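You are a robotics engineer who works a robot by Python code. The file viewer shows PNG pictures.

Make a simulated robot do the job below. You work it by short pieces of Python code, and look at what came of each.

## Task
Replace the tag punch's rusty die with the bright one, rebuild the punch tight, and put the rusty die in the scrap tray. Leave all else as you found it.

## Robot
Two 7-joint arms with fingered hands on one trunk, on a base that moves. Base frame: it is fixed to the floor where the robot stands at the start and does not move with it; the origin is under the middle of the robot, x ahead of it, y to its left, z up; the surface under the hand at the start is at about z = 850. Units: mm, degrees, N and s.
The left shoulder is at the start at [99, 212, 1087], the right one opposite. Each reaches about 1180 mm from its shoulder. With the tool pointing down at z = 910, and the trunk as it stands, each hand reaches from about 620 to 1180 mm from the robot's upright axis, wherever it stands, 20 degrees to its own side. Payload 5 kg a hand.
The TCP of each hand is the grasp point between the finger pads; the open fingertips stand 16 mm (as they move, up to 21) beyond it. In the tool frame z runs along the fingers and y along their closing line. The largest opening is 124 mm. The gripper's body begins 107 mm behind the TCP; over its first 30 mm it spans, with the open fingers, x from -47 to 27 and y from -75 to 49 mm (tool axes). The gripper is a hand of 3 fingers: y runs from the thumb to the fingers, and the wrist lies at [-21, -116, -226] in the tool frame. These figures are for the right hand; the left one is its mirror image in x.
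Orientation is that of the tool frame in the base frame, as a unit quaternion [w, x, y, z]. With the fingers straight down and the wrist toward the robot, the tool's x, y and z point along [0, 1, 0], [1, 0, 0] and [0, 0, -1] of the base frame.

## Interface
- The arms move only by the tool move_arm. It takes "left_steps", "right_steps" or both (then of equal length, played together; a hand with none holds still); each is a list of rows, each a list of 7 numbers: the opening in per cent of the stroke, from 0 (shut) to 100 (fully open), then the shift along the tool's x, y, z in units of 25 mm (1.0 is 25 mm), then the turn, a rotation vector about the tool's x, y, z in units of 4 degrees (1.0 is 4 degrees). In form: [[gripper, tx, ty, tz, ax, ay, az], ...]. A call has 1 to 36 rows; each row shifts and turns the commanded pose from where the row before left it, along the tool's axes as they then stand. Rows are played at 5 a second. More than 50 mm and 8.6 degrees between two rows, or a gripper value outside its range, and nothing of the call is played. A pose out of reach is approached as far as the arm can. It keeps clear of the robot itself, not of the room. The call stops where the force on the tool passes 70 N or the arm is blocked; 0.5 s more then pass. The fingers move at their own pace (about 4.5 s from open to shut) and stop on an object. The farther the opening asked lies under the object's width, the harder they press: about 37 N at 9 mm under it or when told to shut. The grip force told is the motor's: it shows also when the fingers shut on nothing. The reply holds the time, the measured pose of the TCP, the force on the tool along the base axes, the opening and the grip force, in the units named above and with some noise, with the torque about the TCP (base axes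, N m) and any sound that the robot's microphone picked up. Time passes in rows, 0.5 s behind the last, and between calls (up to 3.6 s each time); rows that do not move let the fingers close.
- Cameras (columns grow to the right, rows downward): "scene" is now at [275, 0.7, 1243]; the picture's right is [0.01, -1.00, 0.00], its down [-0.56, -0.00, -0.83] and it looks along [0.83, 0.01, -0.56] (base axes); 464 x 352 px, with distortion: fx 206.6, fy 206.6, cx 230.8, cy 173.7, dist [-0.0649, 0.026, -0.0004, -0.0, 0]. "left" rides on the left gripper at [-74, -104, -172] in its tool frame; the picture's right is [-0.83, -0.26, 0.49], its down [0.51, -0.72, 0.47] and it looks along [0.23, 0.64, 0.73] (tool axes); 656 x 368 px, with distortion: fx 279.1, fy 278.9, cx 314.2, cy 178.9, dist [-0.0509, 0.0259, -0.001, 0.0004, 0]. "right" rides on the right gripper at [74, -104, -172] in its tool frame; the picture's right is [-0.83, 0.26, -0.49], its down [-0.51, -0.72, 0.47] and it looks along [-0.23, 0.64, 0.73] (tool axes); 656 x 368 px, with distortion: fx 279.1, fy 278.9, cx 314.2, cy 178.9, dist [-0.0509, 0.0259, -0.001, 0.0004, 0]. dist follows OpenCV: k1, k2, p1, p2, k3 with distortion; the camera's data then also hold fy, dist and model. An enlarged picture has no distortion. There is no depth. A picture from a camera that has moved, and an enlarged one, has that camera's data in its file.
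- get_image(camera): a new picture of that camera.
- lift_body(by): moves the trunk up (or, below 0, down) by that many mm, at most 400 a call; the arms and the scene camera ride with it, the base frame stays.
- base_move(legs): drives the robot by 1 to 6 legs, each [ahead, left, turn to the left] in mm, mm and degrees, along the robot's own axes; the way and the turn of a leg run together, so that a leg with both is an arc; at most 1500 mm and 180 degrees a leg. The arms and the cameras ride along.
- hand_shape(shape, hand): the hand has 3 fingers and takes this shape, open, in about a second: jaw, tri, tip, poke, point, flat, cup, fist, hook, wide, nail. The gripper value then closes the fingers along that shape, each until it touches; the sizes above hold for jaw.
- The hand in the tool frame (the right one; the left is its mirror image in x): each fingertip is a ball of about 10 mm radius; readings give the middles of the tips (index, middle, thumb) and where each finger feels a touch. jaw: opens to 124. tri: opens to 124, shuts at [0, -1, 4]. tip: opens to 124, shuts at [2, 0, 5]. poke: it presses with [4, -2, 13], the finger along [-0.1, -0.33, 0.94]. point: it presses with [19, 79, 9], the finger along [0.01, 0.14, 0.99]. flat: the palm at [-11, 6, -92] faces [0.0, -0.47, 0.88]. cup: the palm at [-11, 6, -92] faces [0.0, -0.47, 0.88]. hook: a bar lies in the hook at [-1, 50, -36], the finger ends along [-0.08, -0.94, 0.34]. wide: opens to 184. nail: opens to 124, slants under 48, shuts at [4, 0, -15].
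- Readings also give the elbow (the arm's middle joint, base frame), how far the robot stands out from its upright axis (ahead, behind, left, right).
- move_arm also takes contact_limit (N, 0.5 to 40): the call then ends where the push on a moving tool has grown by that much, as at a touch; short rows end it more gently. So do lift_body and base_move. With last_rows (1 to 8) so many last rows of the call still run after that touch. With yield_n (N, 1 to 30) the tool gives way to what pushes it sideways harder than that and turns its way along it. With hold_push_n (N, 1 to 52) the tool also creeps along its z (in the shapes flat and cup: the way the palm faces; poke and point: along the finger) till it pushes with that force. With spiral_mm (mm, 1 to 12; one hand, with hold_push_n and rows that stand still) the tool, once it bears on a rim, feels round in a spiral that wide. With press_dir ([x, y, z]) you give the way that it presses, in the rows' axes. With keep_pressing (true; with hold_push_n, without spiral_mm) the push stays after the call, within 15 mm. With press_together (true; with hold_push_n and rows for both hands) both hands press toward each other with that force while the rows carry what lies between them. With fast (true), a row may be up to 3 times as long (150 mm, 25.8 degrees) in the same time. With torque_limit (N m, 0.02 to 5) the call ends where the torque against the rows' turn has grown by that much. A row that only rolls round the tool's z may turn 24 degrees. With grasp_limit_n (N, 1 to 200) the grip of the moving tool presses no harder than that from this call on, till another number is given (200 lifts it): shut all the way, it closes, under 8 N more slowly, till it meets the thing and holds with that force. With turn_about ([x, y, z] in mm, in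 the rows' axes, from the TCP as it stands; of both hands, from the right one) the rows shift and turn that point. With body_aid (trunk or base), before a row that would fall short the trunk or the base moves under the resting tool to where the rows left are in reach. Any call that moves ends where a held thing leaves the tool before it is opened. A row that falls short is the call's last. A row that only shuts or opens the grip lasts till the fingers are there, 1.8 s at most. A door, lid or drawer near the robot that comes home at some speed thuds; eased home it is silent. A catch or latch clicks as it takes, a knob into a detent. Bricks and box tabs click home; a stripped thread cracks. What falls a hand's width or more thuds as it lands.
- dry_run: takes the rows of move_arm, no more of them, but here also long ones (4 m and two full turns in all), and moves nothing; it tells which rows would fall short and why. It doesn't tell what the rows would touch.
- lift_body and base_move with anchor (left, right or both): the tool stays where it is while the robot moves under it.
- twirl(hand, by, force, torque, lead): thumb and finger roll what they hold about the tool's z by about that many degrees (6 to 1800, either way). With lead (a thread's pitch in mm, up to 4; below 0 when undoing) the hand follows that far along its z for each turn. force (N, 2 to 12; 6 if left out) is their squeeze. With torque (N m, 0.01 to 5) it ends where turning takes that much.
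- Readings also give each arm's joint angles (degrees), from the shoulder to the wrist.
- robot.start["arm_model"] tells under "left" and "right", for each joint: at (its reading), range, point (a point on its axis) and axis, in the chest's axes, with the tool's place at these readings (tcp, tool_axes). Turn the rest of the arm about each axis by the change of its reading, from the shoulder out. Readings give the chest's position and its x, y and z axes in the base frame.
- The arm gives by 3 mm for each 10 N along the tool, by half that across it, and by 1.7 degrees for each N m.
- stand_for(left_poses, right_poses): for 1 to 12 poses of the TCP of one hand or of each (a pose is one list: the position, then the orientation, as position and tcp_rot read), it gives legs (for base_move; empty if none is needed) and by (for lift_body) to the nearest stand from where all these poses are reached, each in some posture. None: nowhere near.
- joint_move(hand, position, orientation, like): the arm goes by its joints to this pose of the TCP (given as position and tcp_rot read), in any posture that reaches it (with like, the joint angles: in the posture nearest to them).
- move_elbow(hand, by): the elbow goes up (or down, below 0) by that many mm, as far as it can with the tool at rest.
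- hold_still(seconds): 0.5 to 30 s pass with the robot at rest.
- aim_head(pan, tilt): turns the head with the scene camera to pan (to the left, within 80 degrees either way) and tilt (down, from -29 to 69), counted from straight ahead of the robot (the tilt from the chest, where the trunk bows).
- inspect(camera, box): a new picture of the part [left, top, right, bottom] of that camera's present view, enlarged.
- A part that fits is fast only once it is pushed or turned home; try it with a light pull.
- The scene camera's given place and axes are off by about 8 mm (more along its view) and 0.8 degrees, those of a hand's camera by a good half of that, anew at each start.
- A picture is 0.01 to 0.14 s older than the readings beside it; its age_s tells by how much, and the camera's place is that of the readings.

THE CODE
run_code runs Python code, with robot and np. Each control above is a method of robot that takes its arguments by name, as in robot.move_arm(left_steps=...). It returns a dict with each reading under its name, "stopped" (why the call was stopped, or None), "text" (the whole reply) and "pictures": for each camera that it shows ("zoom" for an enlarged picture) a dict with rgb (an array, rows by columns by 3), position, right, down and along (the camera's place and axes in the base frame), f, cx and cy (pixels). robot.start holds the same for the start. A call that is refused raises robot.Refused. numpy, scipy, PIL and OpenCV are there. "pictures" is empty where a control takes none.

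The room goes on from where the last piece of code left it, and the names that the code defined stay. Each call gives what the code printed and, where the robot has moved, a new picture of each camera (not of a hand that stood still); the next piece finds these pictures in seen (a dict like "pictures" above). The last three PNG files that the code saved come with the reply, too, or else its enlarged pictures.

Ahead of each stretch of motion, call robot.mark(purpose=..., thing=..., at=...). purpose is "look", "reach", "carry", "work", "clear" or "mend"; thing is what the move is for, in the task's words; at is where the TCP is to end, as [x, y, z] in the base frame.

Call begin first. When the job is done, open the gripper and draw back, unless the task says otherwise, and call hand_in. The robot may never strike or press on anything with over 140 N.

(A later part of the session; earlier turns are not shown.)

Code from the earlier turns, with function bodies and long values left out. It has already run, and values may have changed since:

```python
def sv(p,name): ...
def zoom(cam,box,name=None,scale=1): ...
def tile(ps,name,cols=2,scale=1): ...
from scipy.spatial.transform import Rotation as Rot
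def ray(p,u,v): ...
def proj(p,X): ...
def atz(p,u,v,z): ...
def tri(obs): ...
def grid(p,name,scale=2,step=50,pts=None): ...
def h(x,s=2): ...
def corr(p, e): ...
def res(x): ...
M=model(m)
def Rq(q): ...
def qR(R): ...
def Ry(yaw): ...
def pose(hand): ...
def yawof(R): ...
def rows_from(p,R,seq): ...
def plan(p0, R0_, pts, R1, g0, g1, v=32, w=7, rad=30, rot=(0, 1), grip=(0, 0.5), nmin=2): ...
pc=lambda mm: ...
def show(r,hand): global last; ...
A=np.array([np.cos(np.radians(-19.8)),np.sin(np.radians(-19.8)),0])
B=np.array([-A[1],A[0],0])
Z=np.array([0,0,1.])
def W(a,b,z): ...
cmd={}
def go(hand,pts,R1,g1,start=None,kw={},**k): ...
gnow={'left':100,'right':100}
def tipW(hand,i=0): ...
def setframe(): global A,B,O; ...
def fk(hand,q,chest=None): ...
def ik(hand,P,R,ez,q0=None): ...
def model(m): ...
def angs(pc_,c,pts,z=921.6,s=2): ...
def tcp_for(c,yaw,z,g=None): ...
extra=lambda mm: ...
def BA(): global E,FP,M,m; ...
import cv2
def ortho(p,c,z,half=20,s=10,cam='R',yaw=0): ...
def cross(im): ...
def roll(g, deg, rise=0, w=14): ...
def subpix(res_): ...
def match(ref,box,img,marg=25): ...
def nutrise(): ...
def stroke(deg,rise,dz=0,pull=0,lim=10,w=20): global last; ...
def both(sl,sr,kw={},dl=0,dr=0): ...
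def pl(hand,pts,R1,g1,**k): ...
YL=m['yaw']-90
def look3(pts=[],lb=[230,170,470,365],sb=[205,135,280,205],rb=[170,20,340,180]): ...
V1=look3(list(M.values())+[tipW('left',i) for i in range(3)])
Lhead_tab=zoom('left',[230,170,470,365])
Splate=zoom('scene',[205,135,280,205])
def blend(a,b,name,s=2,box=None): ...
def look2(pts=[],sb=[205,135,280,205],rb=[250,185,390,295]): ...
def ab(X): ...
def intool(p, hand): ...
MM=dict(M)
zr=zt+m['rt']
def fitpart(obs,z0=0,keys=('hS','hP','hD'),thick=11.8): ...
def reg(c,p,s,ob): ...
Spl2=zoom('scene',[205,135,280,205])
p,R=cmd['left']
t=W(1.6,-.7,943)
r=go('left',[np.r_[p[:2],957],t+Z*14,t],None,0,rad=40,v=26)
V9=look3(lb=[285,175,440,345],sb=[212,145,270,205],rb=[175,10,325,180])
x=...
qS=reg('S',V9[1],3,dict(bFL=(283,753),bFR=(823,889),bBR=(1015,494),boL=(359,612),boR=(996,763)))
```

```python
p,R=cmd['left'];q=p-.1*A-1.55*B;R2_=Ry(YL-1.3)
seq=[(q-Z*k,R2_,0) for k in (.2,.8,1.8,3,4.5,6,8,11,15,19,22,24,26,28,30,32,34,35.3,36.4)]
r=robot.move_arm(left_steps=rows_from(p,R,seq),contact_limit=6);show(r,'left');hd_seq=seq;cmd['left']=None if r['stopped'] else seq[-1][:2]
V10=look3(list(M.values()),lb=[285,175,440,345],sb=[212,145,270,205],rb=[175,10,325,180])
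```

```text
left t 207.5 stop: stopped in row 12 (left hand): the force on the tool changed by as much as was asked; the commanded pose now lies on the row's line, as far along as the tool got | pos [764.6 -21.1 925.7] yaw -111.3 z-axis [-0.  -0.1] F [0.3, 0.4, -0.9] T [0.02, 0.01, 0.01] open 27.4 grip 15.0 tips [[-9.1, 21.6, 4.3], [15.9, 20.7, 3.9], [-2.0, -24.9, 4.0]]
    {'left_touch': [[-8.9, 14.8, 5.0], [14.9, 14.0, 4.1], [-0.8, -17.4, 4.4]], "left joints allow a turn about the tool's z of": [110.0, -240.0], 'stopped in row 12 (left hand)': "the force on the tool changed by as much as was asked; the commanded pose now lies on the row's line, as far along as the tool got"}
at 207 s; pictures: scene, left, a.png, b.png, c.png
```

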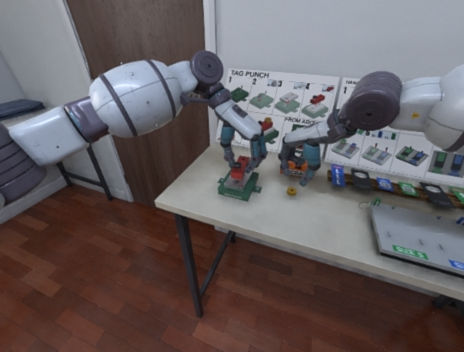

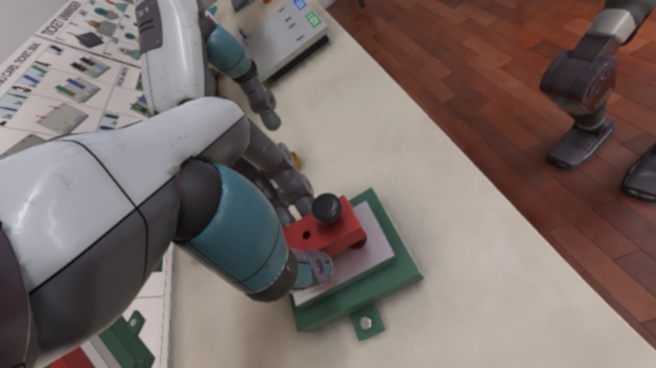

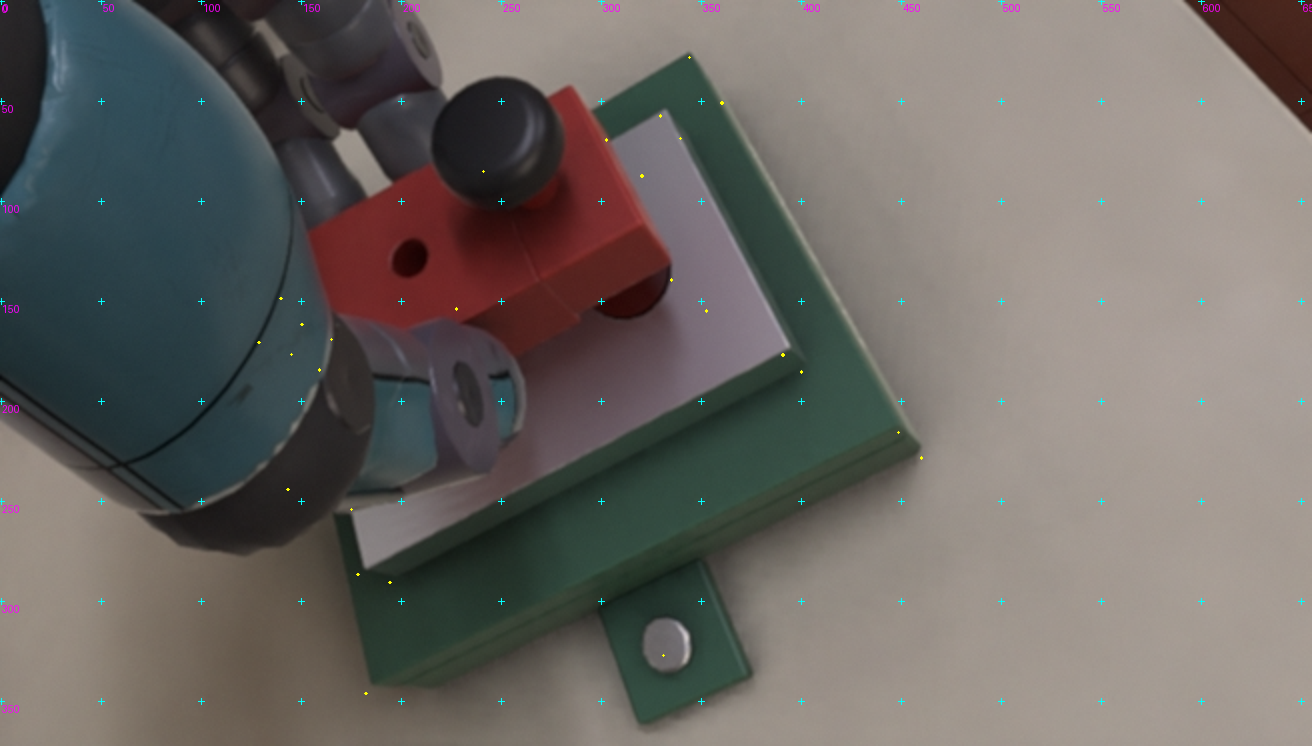

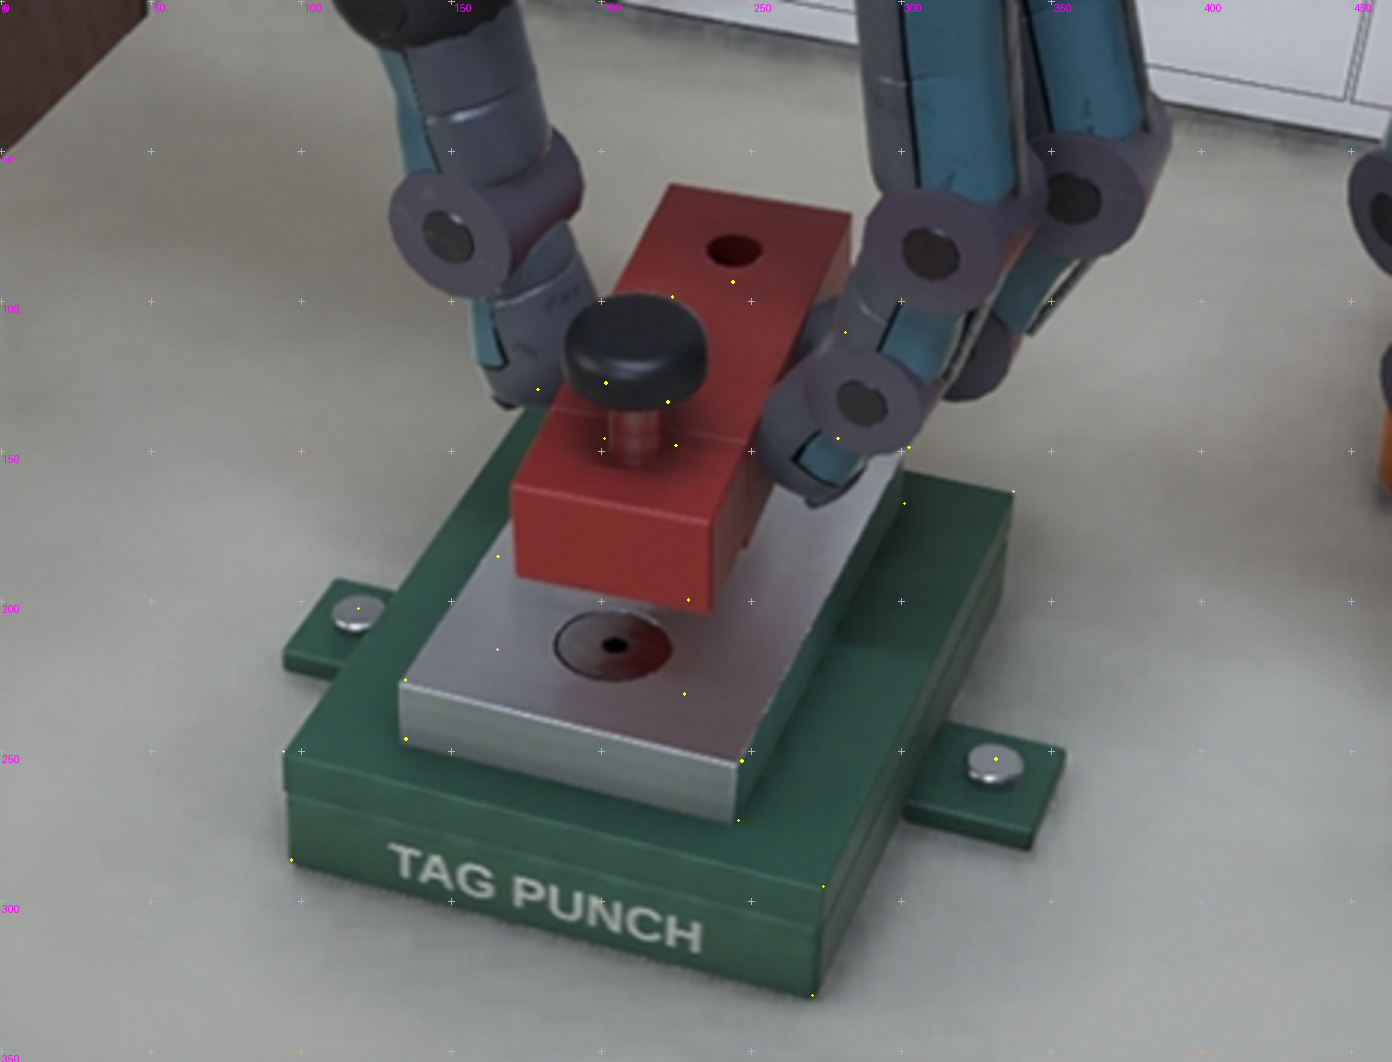

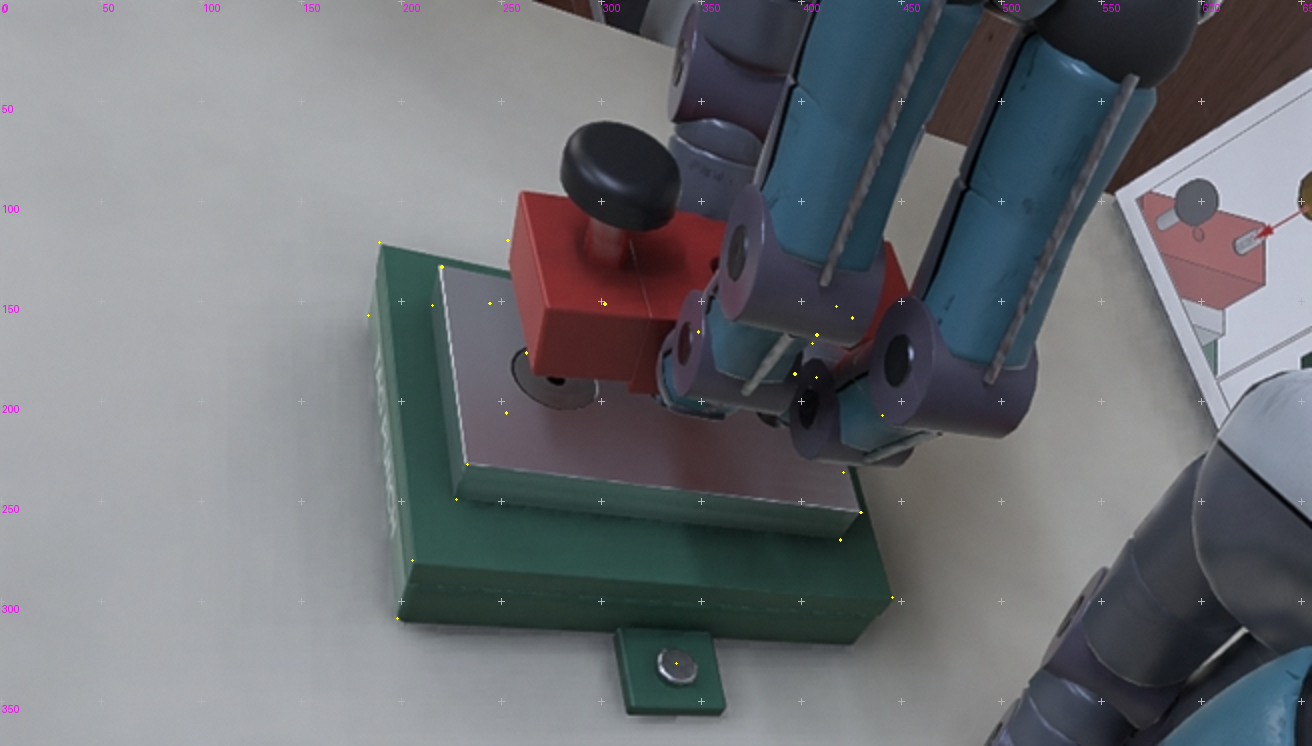

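```python
x=fitpart([('L',V10[0],2,dict(bFR=(690,53),bFL=(899,424),bBL=(373,683),boL=(667,644),rFR=(571,86),rFL=(644,224),sFL=(672,262),rP=(409,258))),
('S',V10[1],3,dict(bFL=(283,754),bFR=(823,889),bBR=(1014,494),boL=(359,612),boR=(995,763),rFL=(511,485),rFR=(712,520),sFL=(516,574),sFR=(712,614),rBL=(670,183),rBR=(852,213),rS=(734,250))),
('R',V10[2],2,dict(bFL=(381,244),bFR=(414,563),bBR=(893,600),boR=(678,665),rFL=(521,191),rFR=(546,308),sFL=(509,263),sFR=(533,375)))],18,keys=('rS','rP'),thick=21.7)
```

```text
da,db,dz,rot a,b,z [ 0.76 -1.72 20.03 -0.72 -5.85  2.17] rms 0.55
  rS lower mouth [ 0.6  -0.62 22.95]
  rP lower mouth [ 0.76 -1.68 20.12]
at 207 s; pictures: none, as the robot has not moved
```

```python
robot.mark(purpose='mend',thing='red head level on its stud',at=list(W(2,-.5,928)))
p=np.r_[hd_seq[0][0][:2],925.7];R=hd_seq[0][1]
c=W(28.5,0,915);rv=np.radians(.7*A+5.85*B-2.0*Z);sh=-.35*A+.5*B
seq=[(c+Rot.from_rotvec(rv*f).apply(p-c)+sh*f,Rot.from_rotvec(rv*f)*R,0) for f in (.25,.5,.75,1,1)]
r=robot.move_arm(left_steps=rows_from(p,R,seq),grasp_limit_n=22);show(r,'left');cmd['left']=seq[-1][:2];print(ab(seq[-1][0]))
V11=look3([X+Z*23 for k,X in MM.items() if k[0] in 'rs'],lb=[285,175,440,345],sb=[212,145,270,205],rb=[175,10,325,180])
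```

```text
left t 208.6 stop: None | pos [766.2 -21.  927.9] yaw -113.2 z-axis [-5.3  2.7] F [-0.1, 0.7, -2.3] T [-0.02, 0.02, 0.03] open 26.2 grip 21.8 tips [[-8.2, 22.0, 5.3], [14.5, 21.1, 4.6], [-0.2, -24.8, 3.0]]
    {'left_touch': [[-7.7, 15.0, 4.7], [15.1, 13.7, 4.9], [-0.1, -16.8, 3.7]], "left joints allow a turn about the tool's z of": [100.0, -240.0]}
[  2.32  -0.97 928.38]
at 209 s; pictures: scene, left, a.png, b.png, c.png
```

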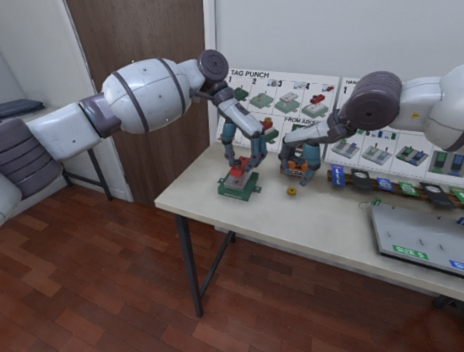

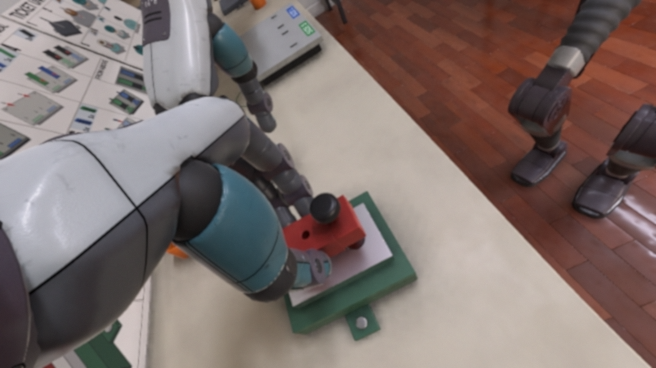

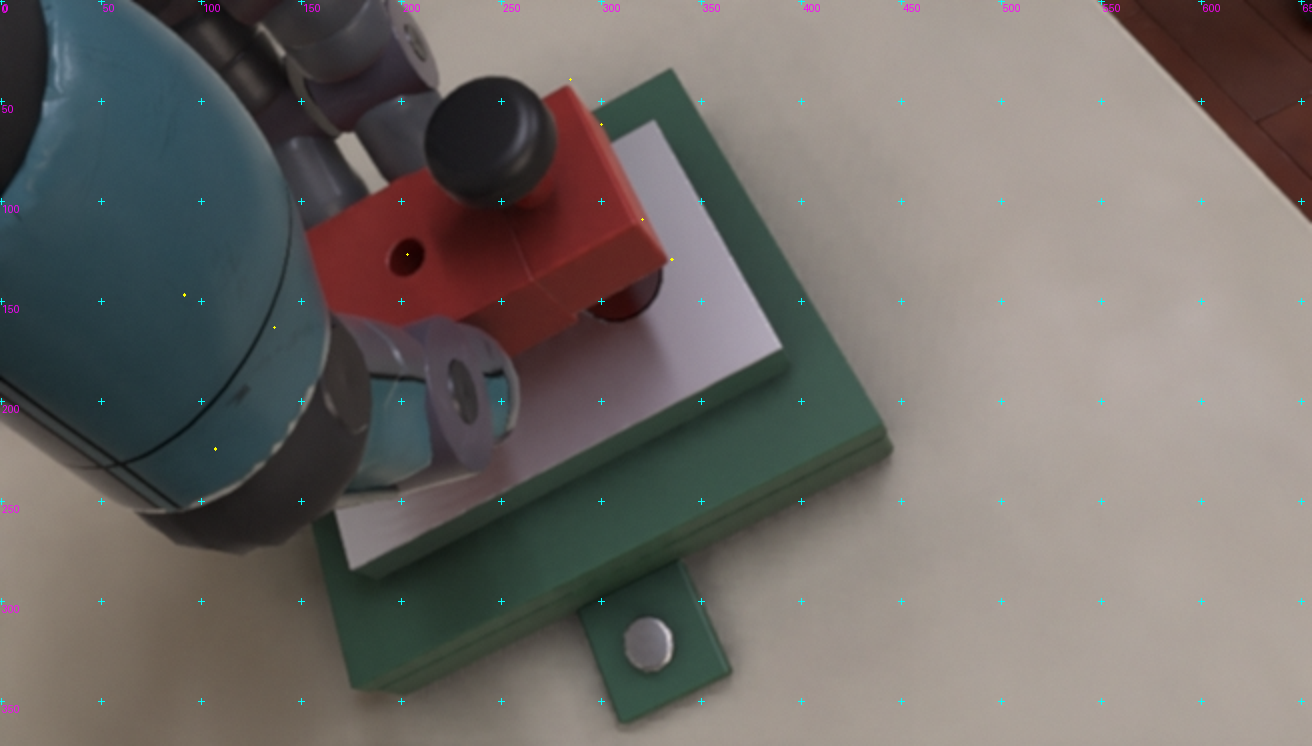

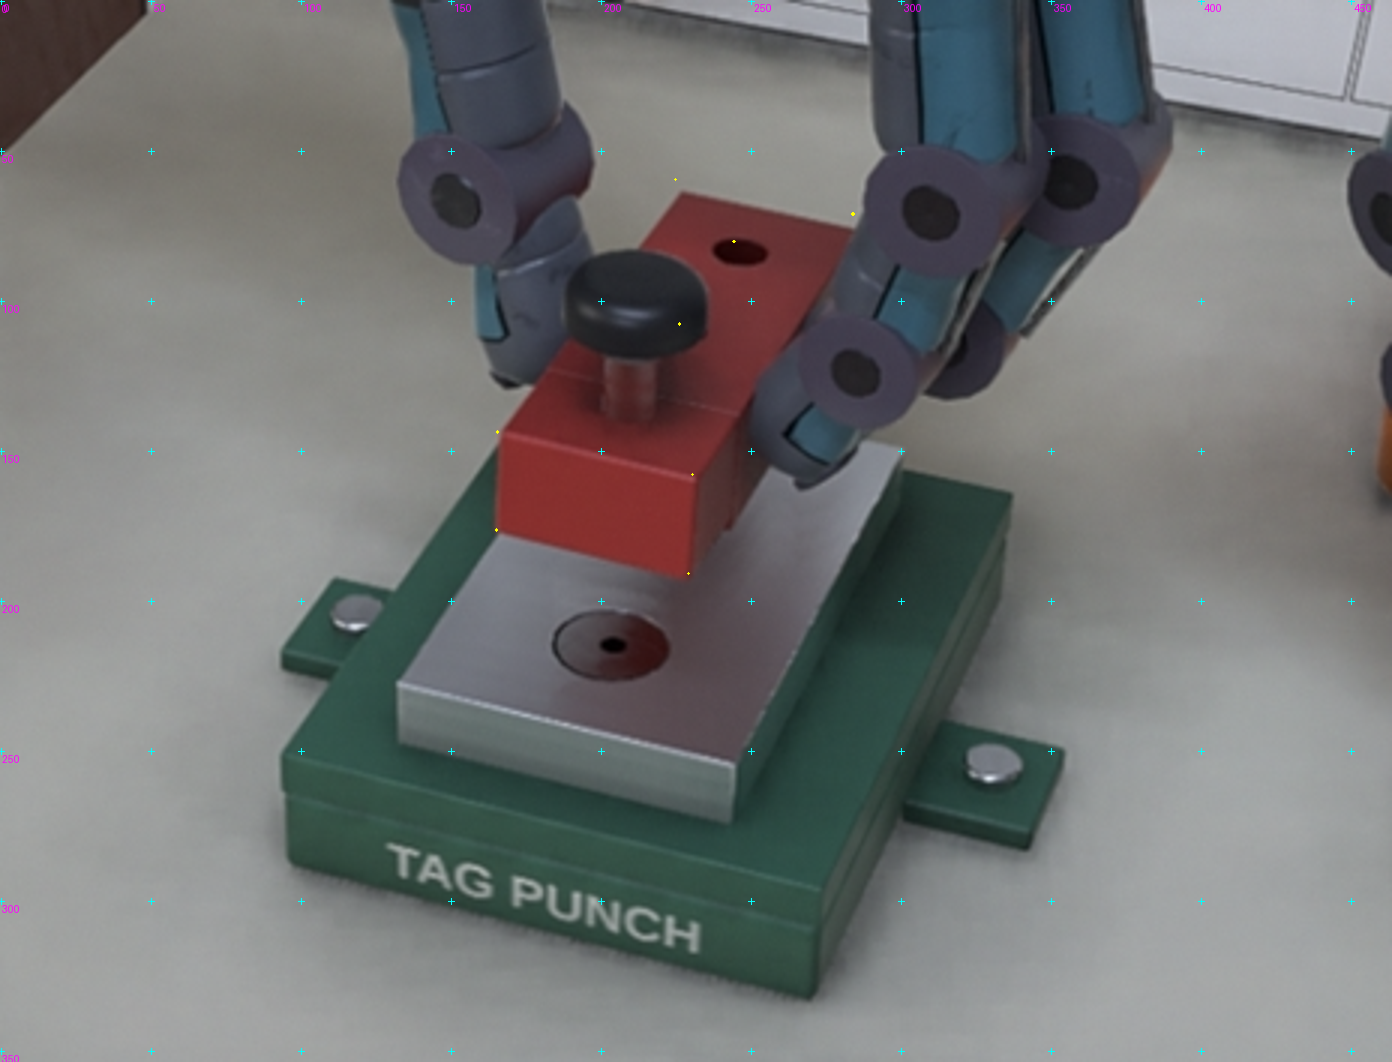

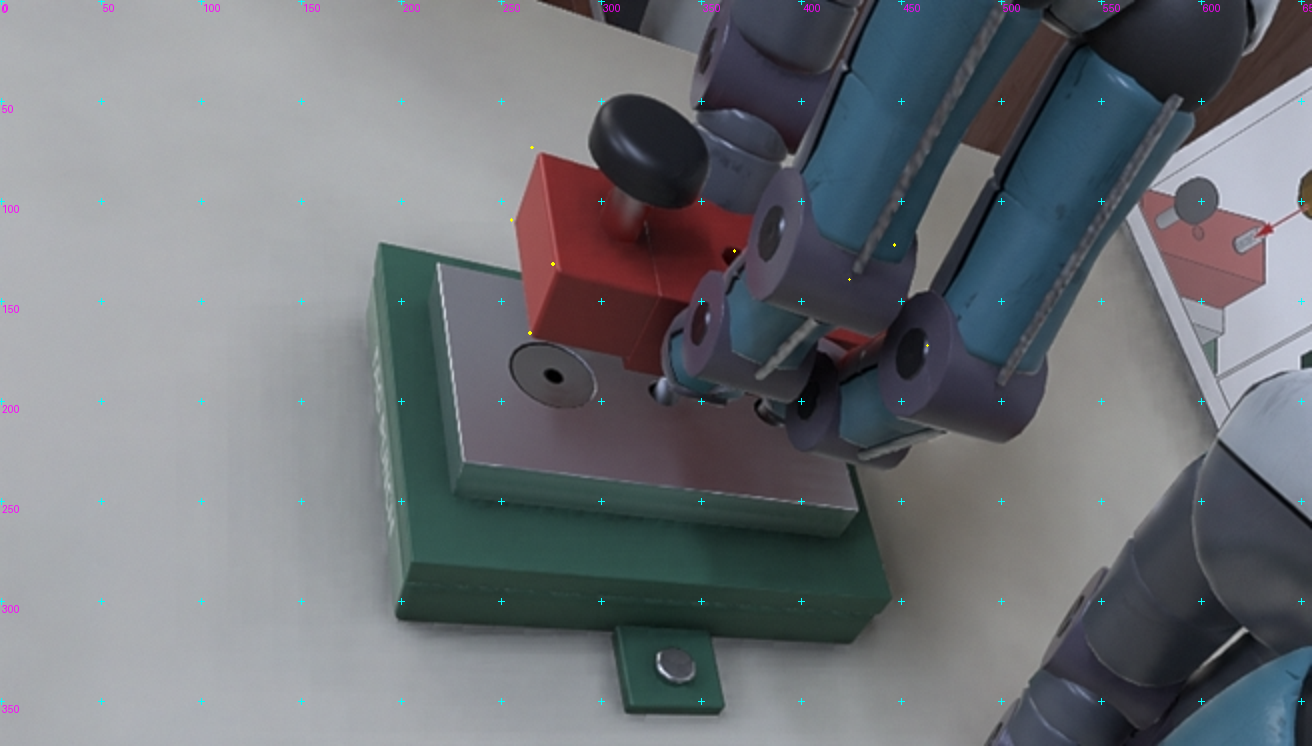

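```python
x=fitpart([('L',V11[0],2,dict(bFR=(671,68),bFL=(884,425),bBL=(353,686),boL=(649,644),rFR=(569,85),rFL=(639,222),sFL=(668,261),rP=(406,256))),
('S',V11[1],3,dict(bFL=(281,753),bFR=(821,890),bBR=(1013,494),boL=(357,611),boR=(993,763),rFL=(502,432),rFR=(696,478),sFL=(497,531),sFR=(690,579),rBL=(682,191),rS=(741,252))),
('R',V11[2],2,dict(bFL=(380,242),bFR=(413,561),bBR=(891,598),boR=(677,664),rFL=(541,152),rFR=(559,270),sFL=(516,226),sFR=(531,338)))],22,keys=('rS','rP'),thick=21.7)
```

```text
da,db,dz,rot a,b,z [ 0.11 -0.65 22.2   0.5   1.2  -0.56] rms 0.70
  rS lower mouth [ 0.1  -0.93 21.59]
  rP lower mouth [ 0.11 -0.66 22.18]
at 209 s; pictures: none, as the robot has not moved
```

```python
robot.mark(purpose='carry',thing='red head onto stud and pin',at=list(W(2,-.3,906)))
p,R=cmd['left'];q=p-.4*A+.7*B;R2_=Rot.from_rotvec(np.radians(.3*Z-.5*B-.3*A))*R
seq=[(q-Z*k,R2_,0) for k in (.2,1,2.5,4,6,8,10,11.5,13,14.5,16,17.5,19,20.3,21.4,22.3)]
r=robot.move_arm(left_steps=rows_from(p,R,seq),contact_limit=6);show(r,'left');hd_seq=seq;cmd['left']=None if r['stopped'] else seq[-1][:2]
V12=look3(list(M.values()),lb=[285,175,440,345],sb=[212,145,270,205],rb=[175,10,325,180])
```

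```text
left t 212.0 stop: None | pos [766.3 -20.  906.2] yaw -113.2 z-axis [-4.7  2.5] F [-0.1, 0.3, -1.7] T [-0.02, -0.02, 0.02] open 26.1 grip 22.0 tips [[-8.2, 22.0, 5.3], [16.2, 21.3, 4.5], [-0.1, -24.6, 3.8]]
    {'left_touch': [[-7.5, 14.9, 4.7], [15.9, 13.6, 3.5], [1.0, -17.4, 4.0]], "left joints allow a turn about the tool's z of": [110.0, -240.0]}
at 212 s; pictures: scene, left, a.png, b.png, c.png
```

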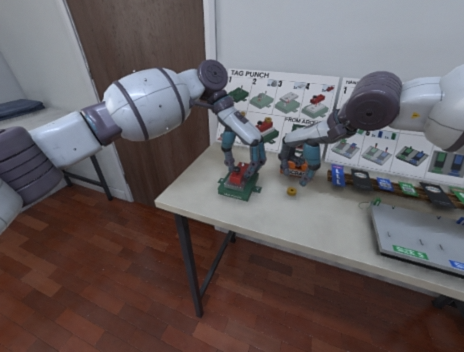

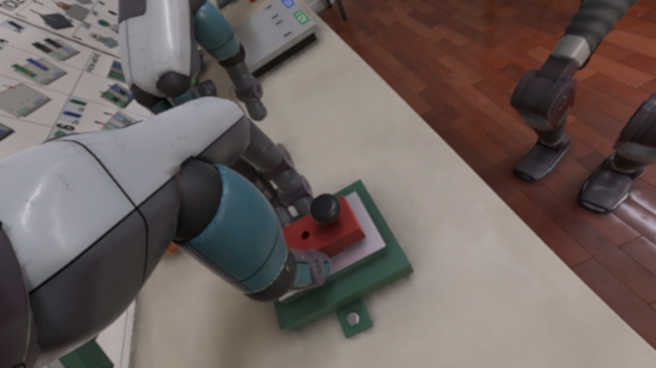

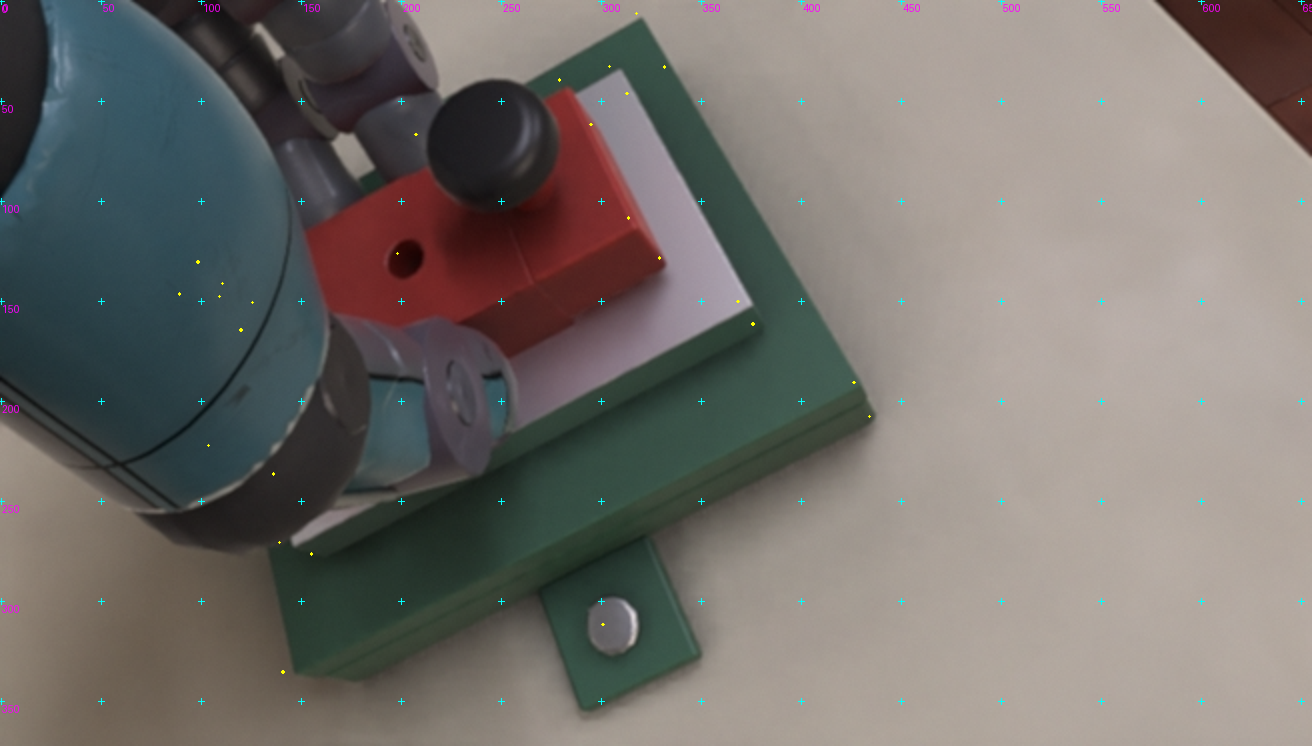

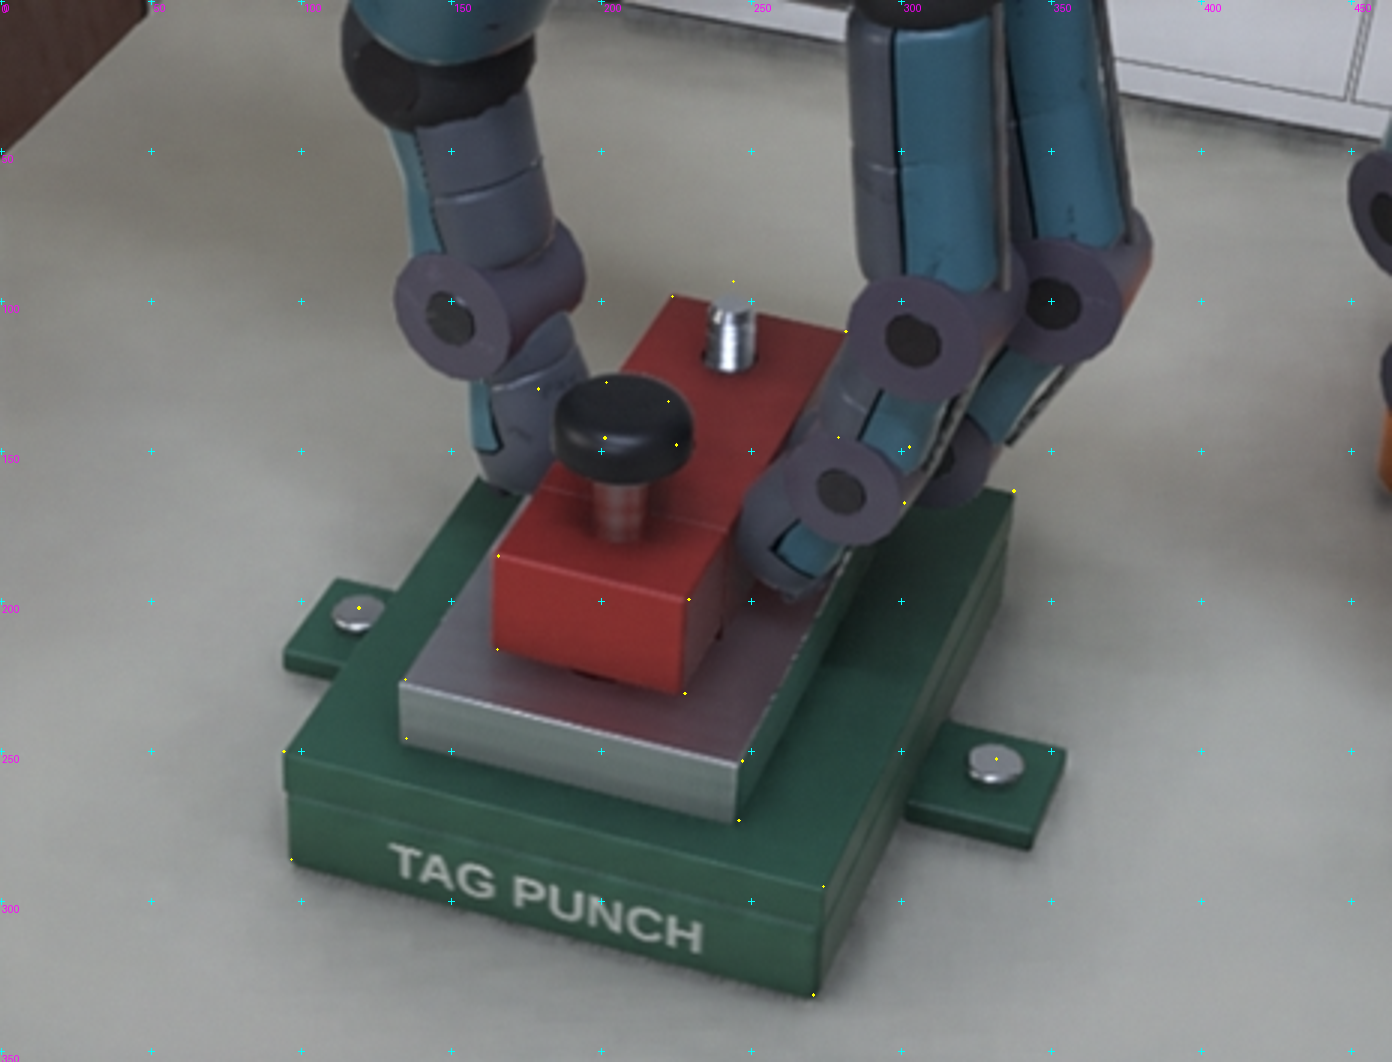

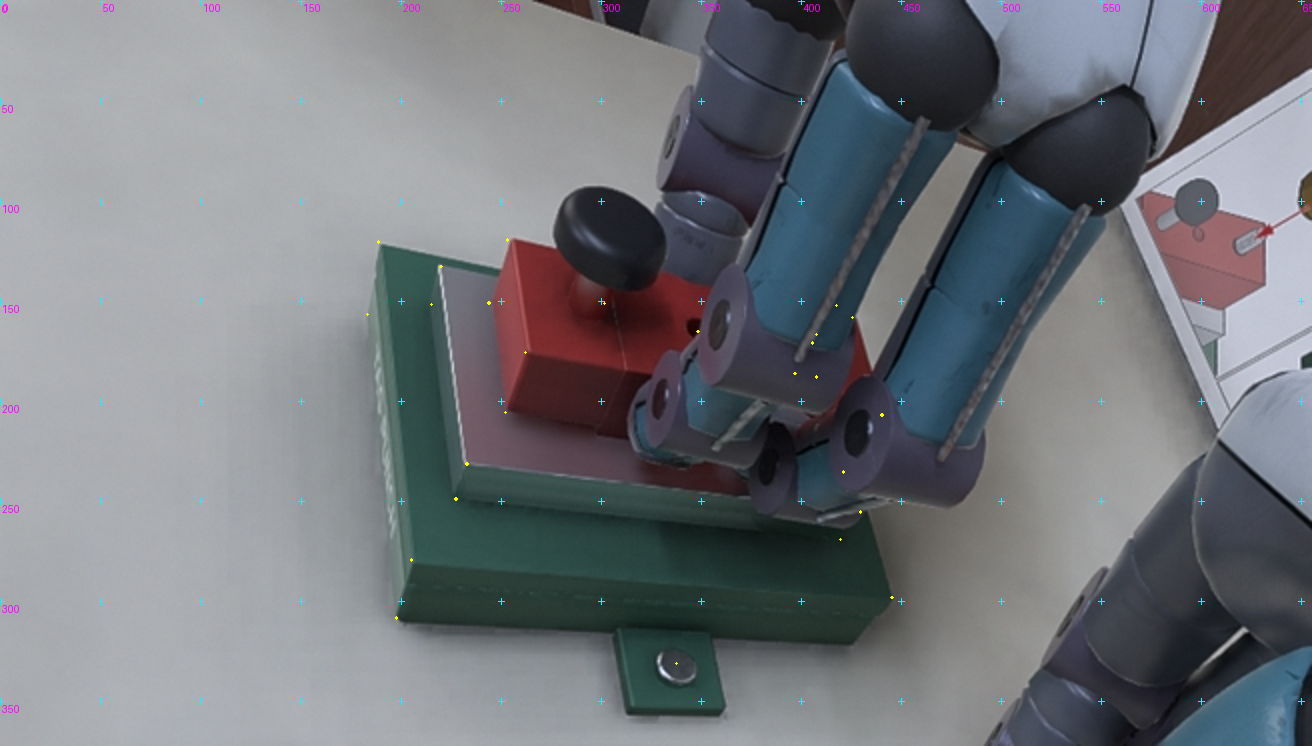

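```python
robot.mark(purpose='clear',thing='red head',at=[710,285,1000])
r=robot.move_arm(left_steps=[[pc(46),0,0,0,0,0,0]]);show(r,'left');gnow['left']=pc(46)
Rn=zoom('right',[255,225,335,275])
g_=cv2.cvtColor(Rn['rgb'],cv2.COLOR_RGB2HSV)
p,R=cmd['left'];t=np.array([731.8,-166.4,867.6])
robot.mark(purpose='reach',thing='brass nut',at=list(t))
r=both(pl('left',[p+Z*72+A*4,np.array([710,285,1000.])],Ry(-80),pc(46),rad=28,v=30,rot=(.2,1)),pl('right',[t],None,pc(36),v=8),dr=6)
Vn=look2(sb=[262,165,325,215],rb=[260,185,370,290]);Sh2=zoom('scene',[205,135,280,205]);blend(V1[1],Sh2,'a.png',3)
```

```text
left t 213.4 stop: None | pos [767.  -18.6 907.2] yaw -113.2 z-axis [-4.7  2.5] F [-0.1, 0.0, 0.2] T [-0.01, -0.02, -0.03] open 45.7 grip 0.1 tips [[-7.5, 32.9, 5.6], [14.7, 33.0, 4.4], [0.5, -33.8, 3.0]]
    {'left_mean force': [-0.15, -0.67, -0.15], 'right_mean force': [0.07, -0.05, -0.04], "left joints allow a turn about the tool's z of": [110.0, -240.0]}
left t 217.3 stop: None | pos [ 708.7  285.8 1002.1] yaw -80.0 z-axis [ 0.1 -0.1] F [0.6, 1.2, -0.2] T [0.0, 0.02, 0.01] open 45.5 grip 0.0 tips [[-7.5, 32.9, 5.6], [14.7, 33.0, 4.4], [0.5, -33.8, 3.0]]
    {'right_touch': [[5.1, 29.8, 17.6], None, None], "left joints allow a turn about the tool's z of": [130.0, -210.0], "right joints allow a turn about the tool's z of": [340.0, -10.0]}
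right t 217.3 stop: None | pos [ 732.2 -166.5  867. ] yaw 35.3 z-axis [ 0.  -0.2] F [-0.5, 0.9, 3.5] T [0.13, 0.0, 0.01] open 34.1 grip 0.0 tips [[0.8, 26.1, 6.4], [-13.6, -4.0, -57.5], [0.3, -28.3, 2.8]]
    {'right_touch': [[5.1, 29.8, 17.6], None, None], "left joints allow a turn about the tool's z of": [130.0, -210.0], "right joints allow a turn about the tool's z of": [340.0, -10.0]}
elbows [350.8, 620.1, 1087.0] [375.7, -594.8, 1157.8]
at 217 s; pictures: scene, right, left, b.png, c.png, a.png
```

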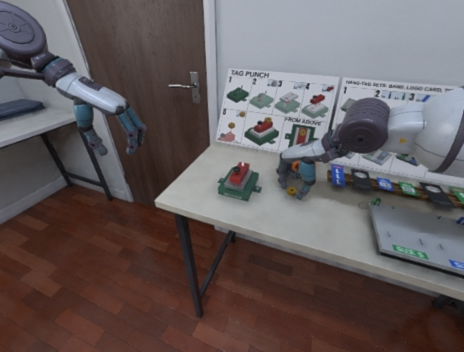

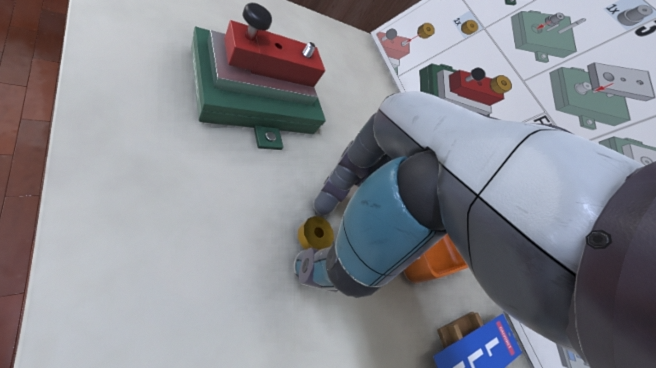

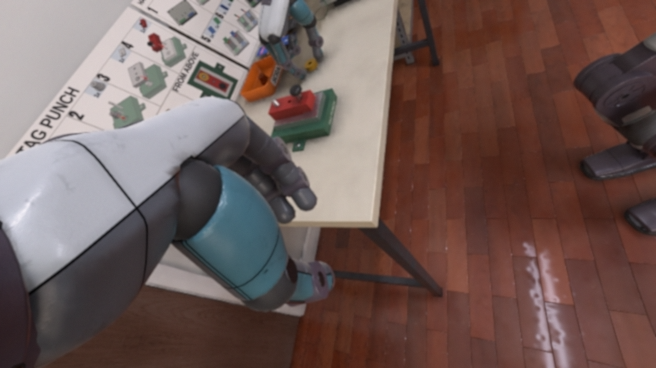

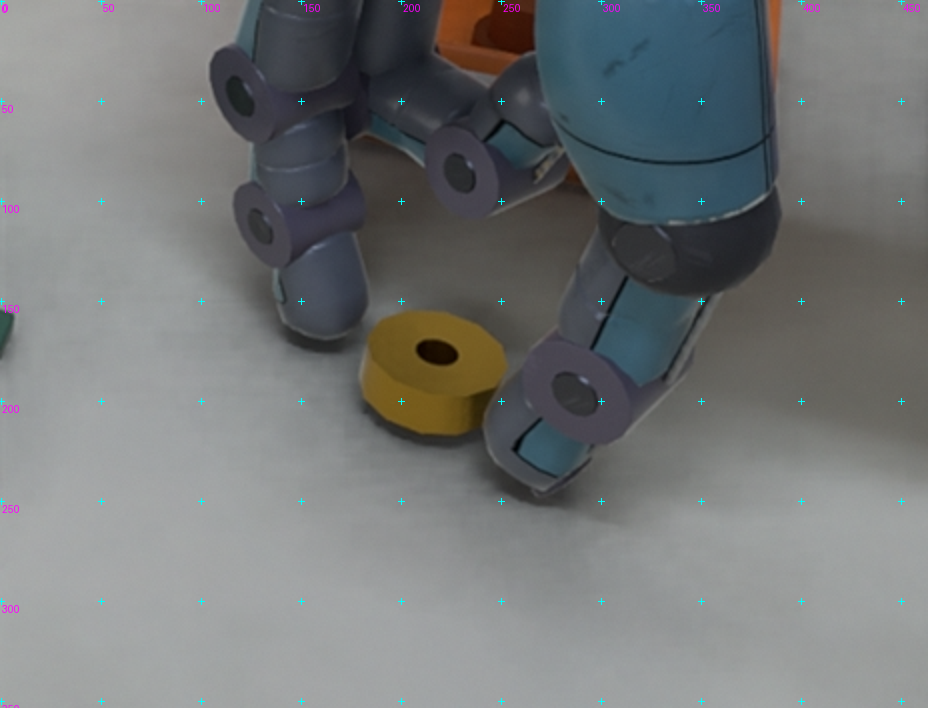

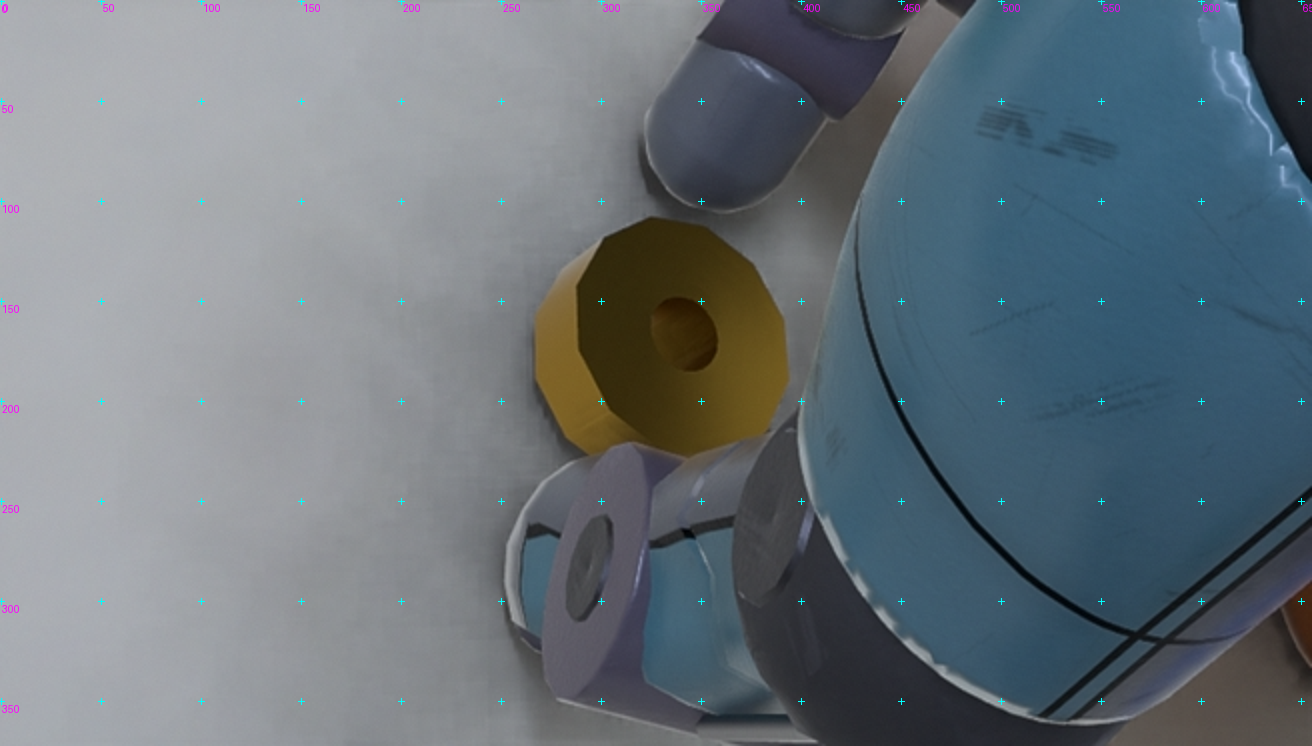

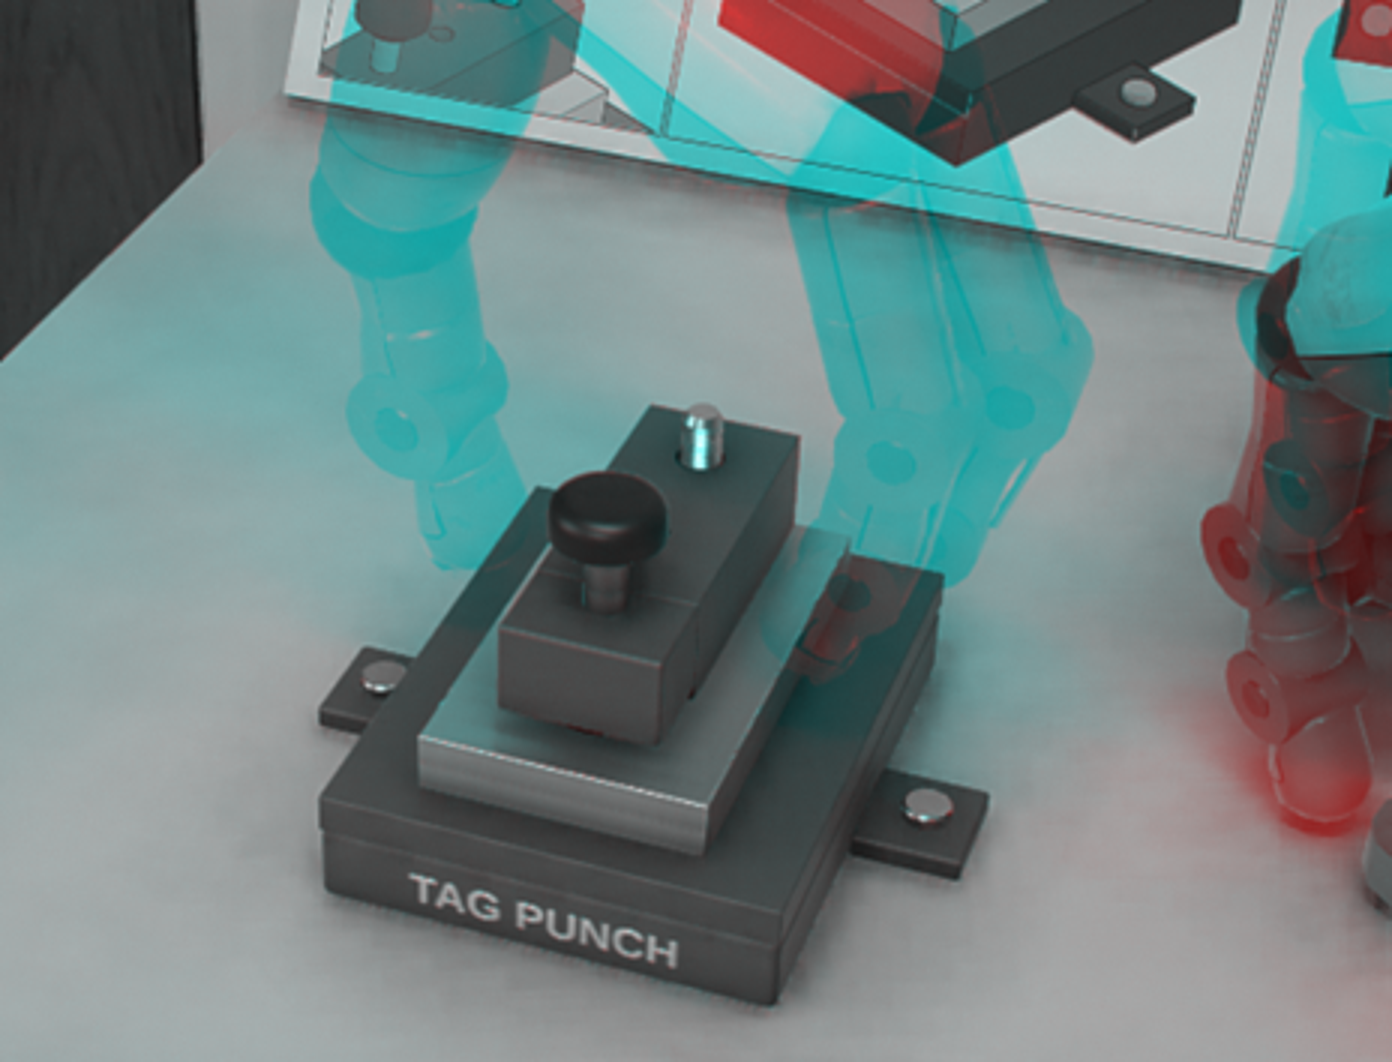

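```python
p,R=cmd['right'];q=p+Z*.5
r=robot.move_arm(right_steps=rows_from(p,R,[(q,R,0)]*5),grasp_limit_n=10);show(r,'right');gnow['right']=0;cmd['right']=(q,R)
Rn0=zoom('right',[270,200,360,265])
t=tcp_for(W(28.3,0,0),48,940.5,np.array([.8,-.8,0]))
robot.mark(purpose='carry',thing='brass nut onto the stud',at=list(t-Z*10))
r=go('right',[q+Z*88,t+Z*16,t],Ry(48),0,rad=45,v=24)
Vn2=look3(lb=[255,65,335,130],sb=[222,145,264,178],rb=[270,200,360,265]);print(cmd['right'][0])
```

```text
right t 219.1 stop: None | pos [ 733.3 -167.9  867.5] yaw 35.3 z-axis [-0.1 -0.2] F [0.9, -0.6, 1.6] T [0.04, -0.04, 0.02] open 20.2 grip 9.9 tips [[1.6, 17.6, 5.0], [-13.4, -4.7, -69.3], [-0.6, -23.1, 3.6]]
    {'left_mean force': [-0.39, -0.39, -0.22], 'right_mean force': [0.75, 0.58, 1.94], 'right_touch': [[3.7, 13.0, 7.1], None, [-0.3, -13.7, 4.0]], "right joints allow a turn about the tool's z of": [340.0, -10.0]}
right t 222.2 stop: None | pos [794.3 -28.4 937.2] yaw 47.9 z-axis [-0.1 -0.3] F [0.6, 0.1, -0.6] T [-0.03, -0.03, -0.02] open 20.2 grip 10.7 tips [[1.6, 17.6, 5.0], [-13.3, -2.9, -70.7], [-0.6, -23.1, 3.6]]
    {'right_touch': [[2.4, 11.0, 5.0], None, [-0.1, -15.4, 3.3]], "right joints allow a turn about the tool's z of": [350.0, 0.0]}
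[792.   -27.84 940.5 ]
at 222 s; pictures: scene, right, a.png, b.png, c.png
```

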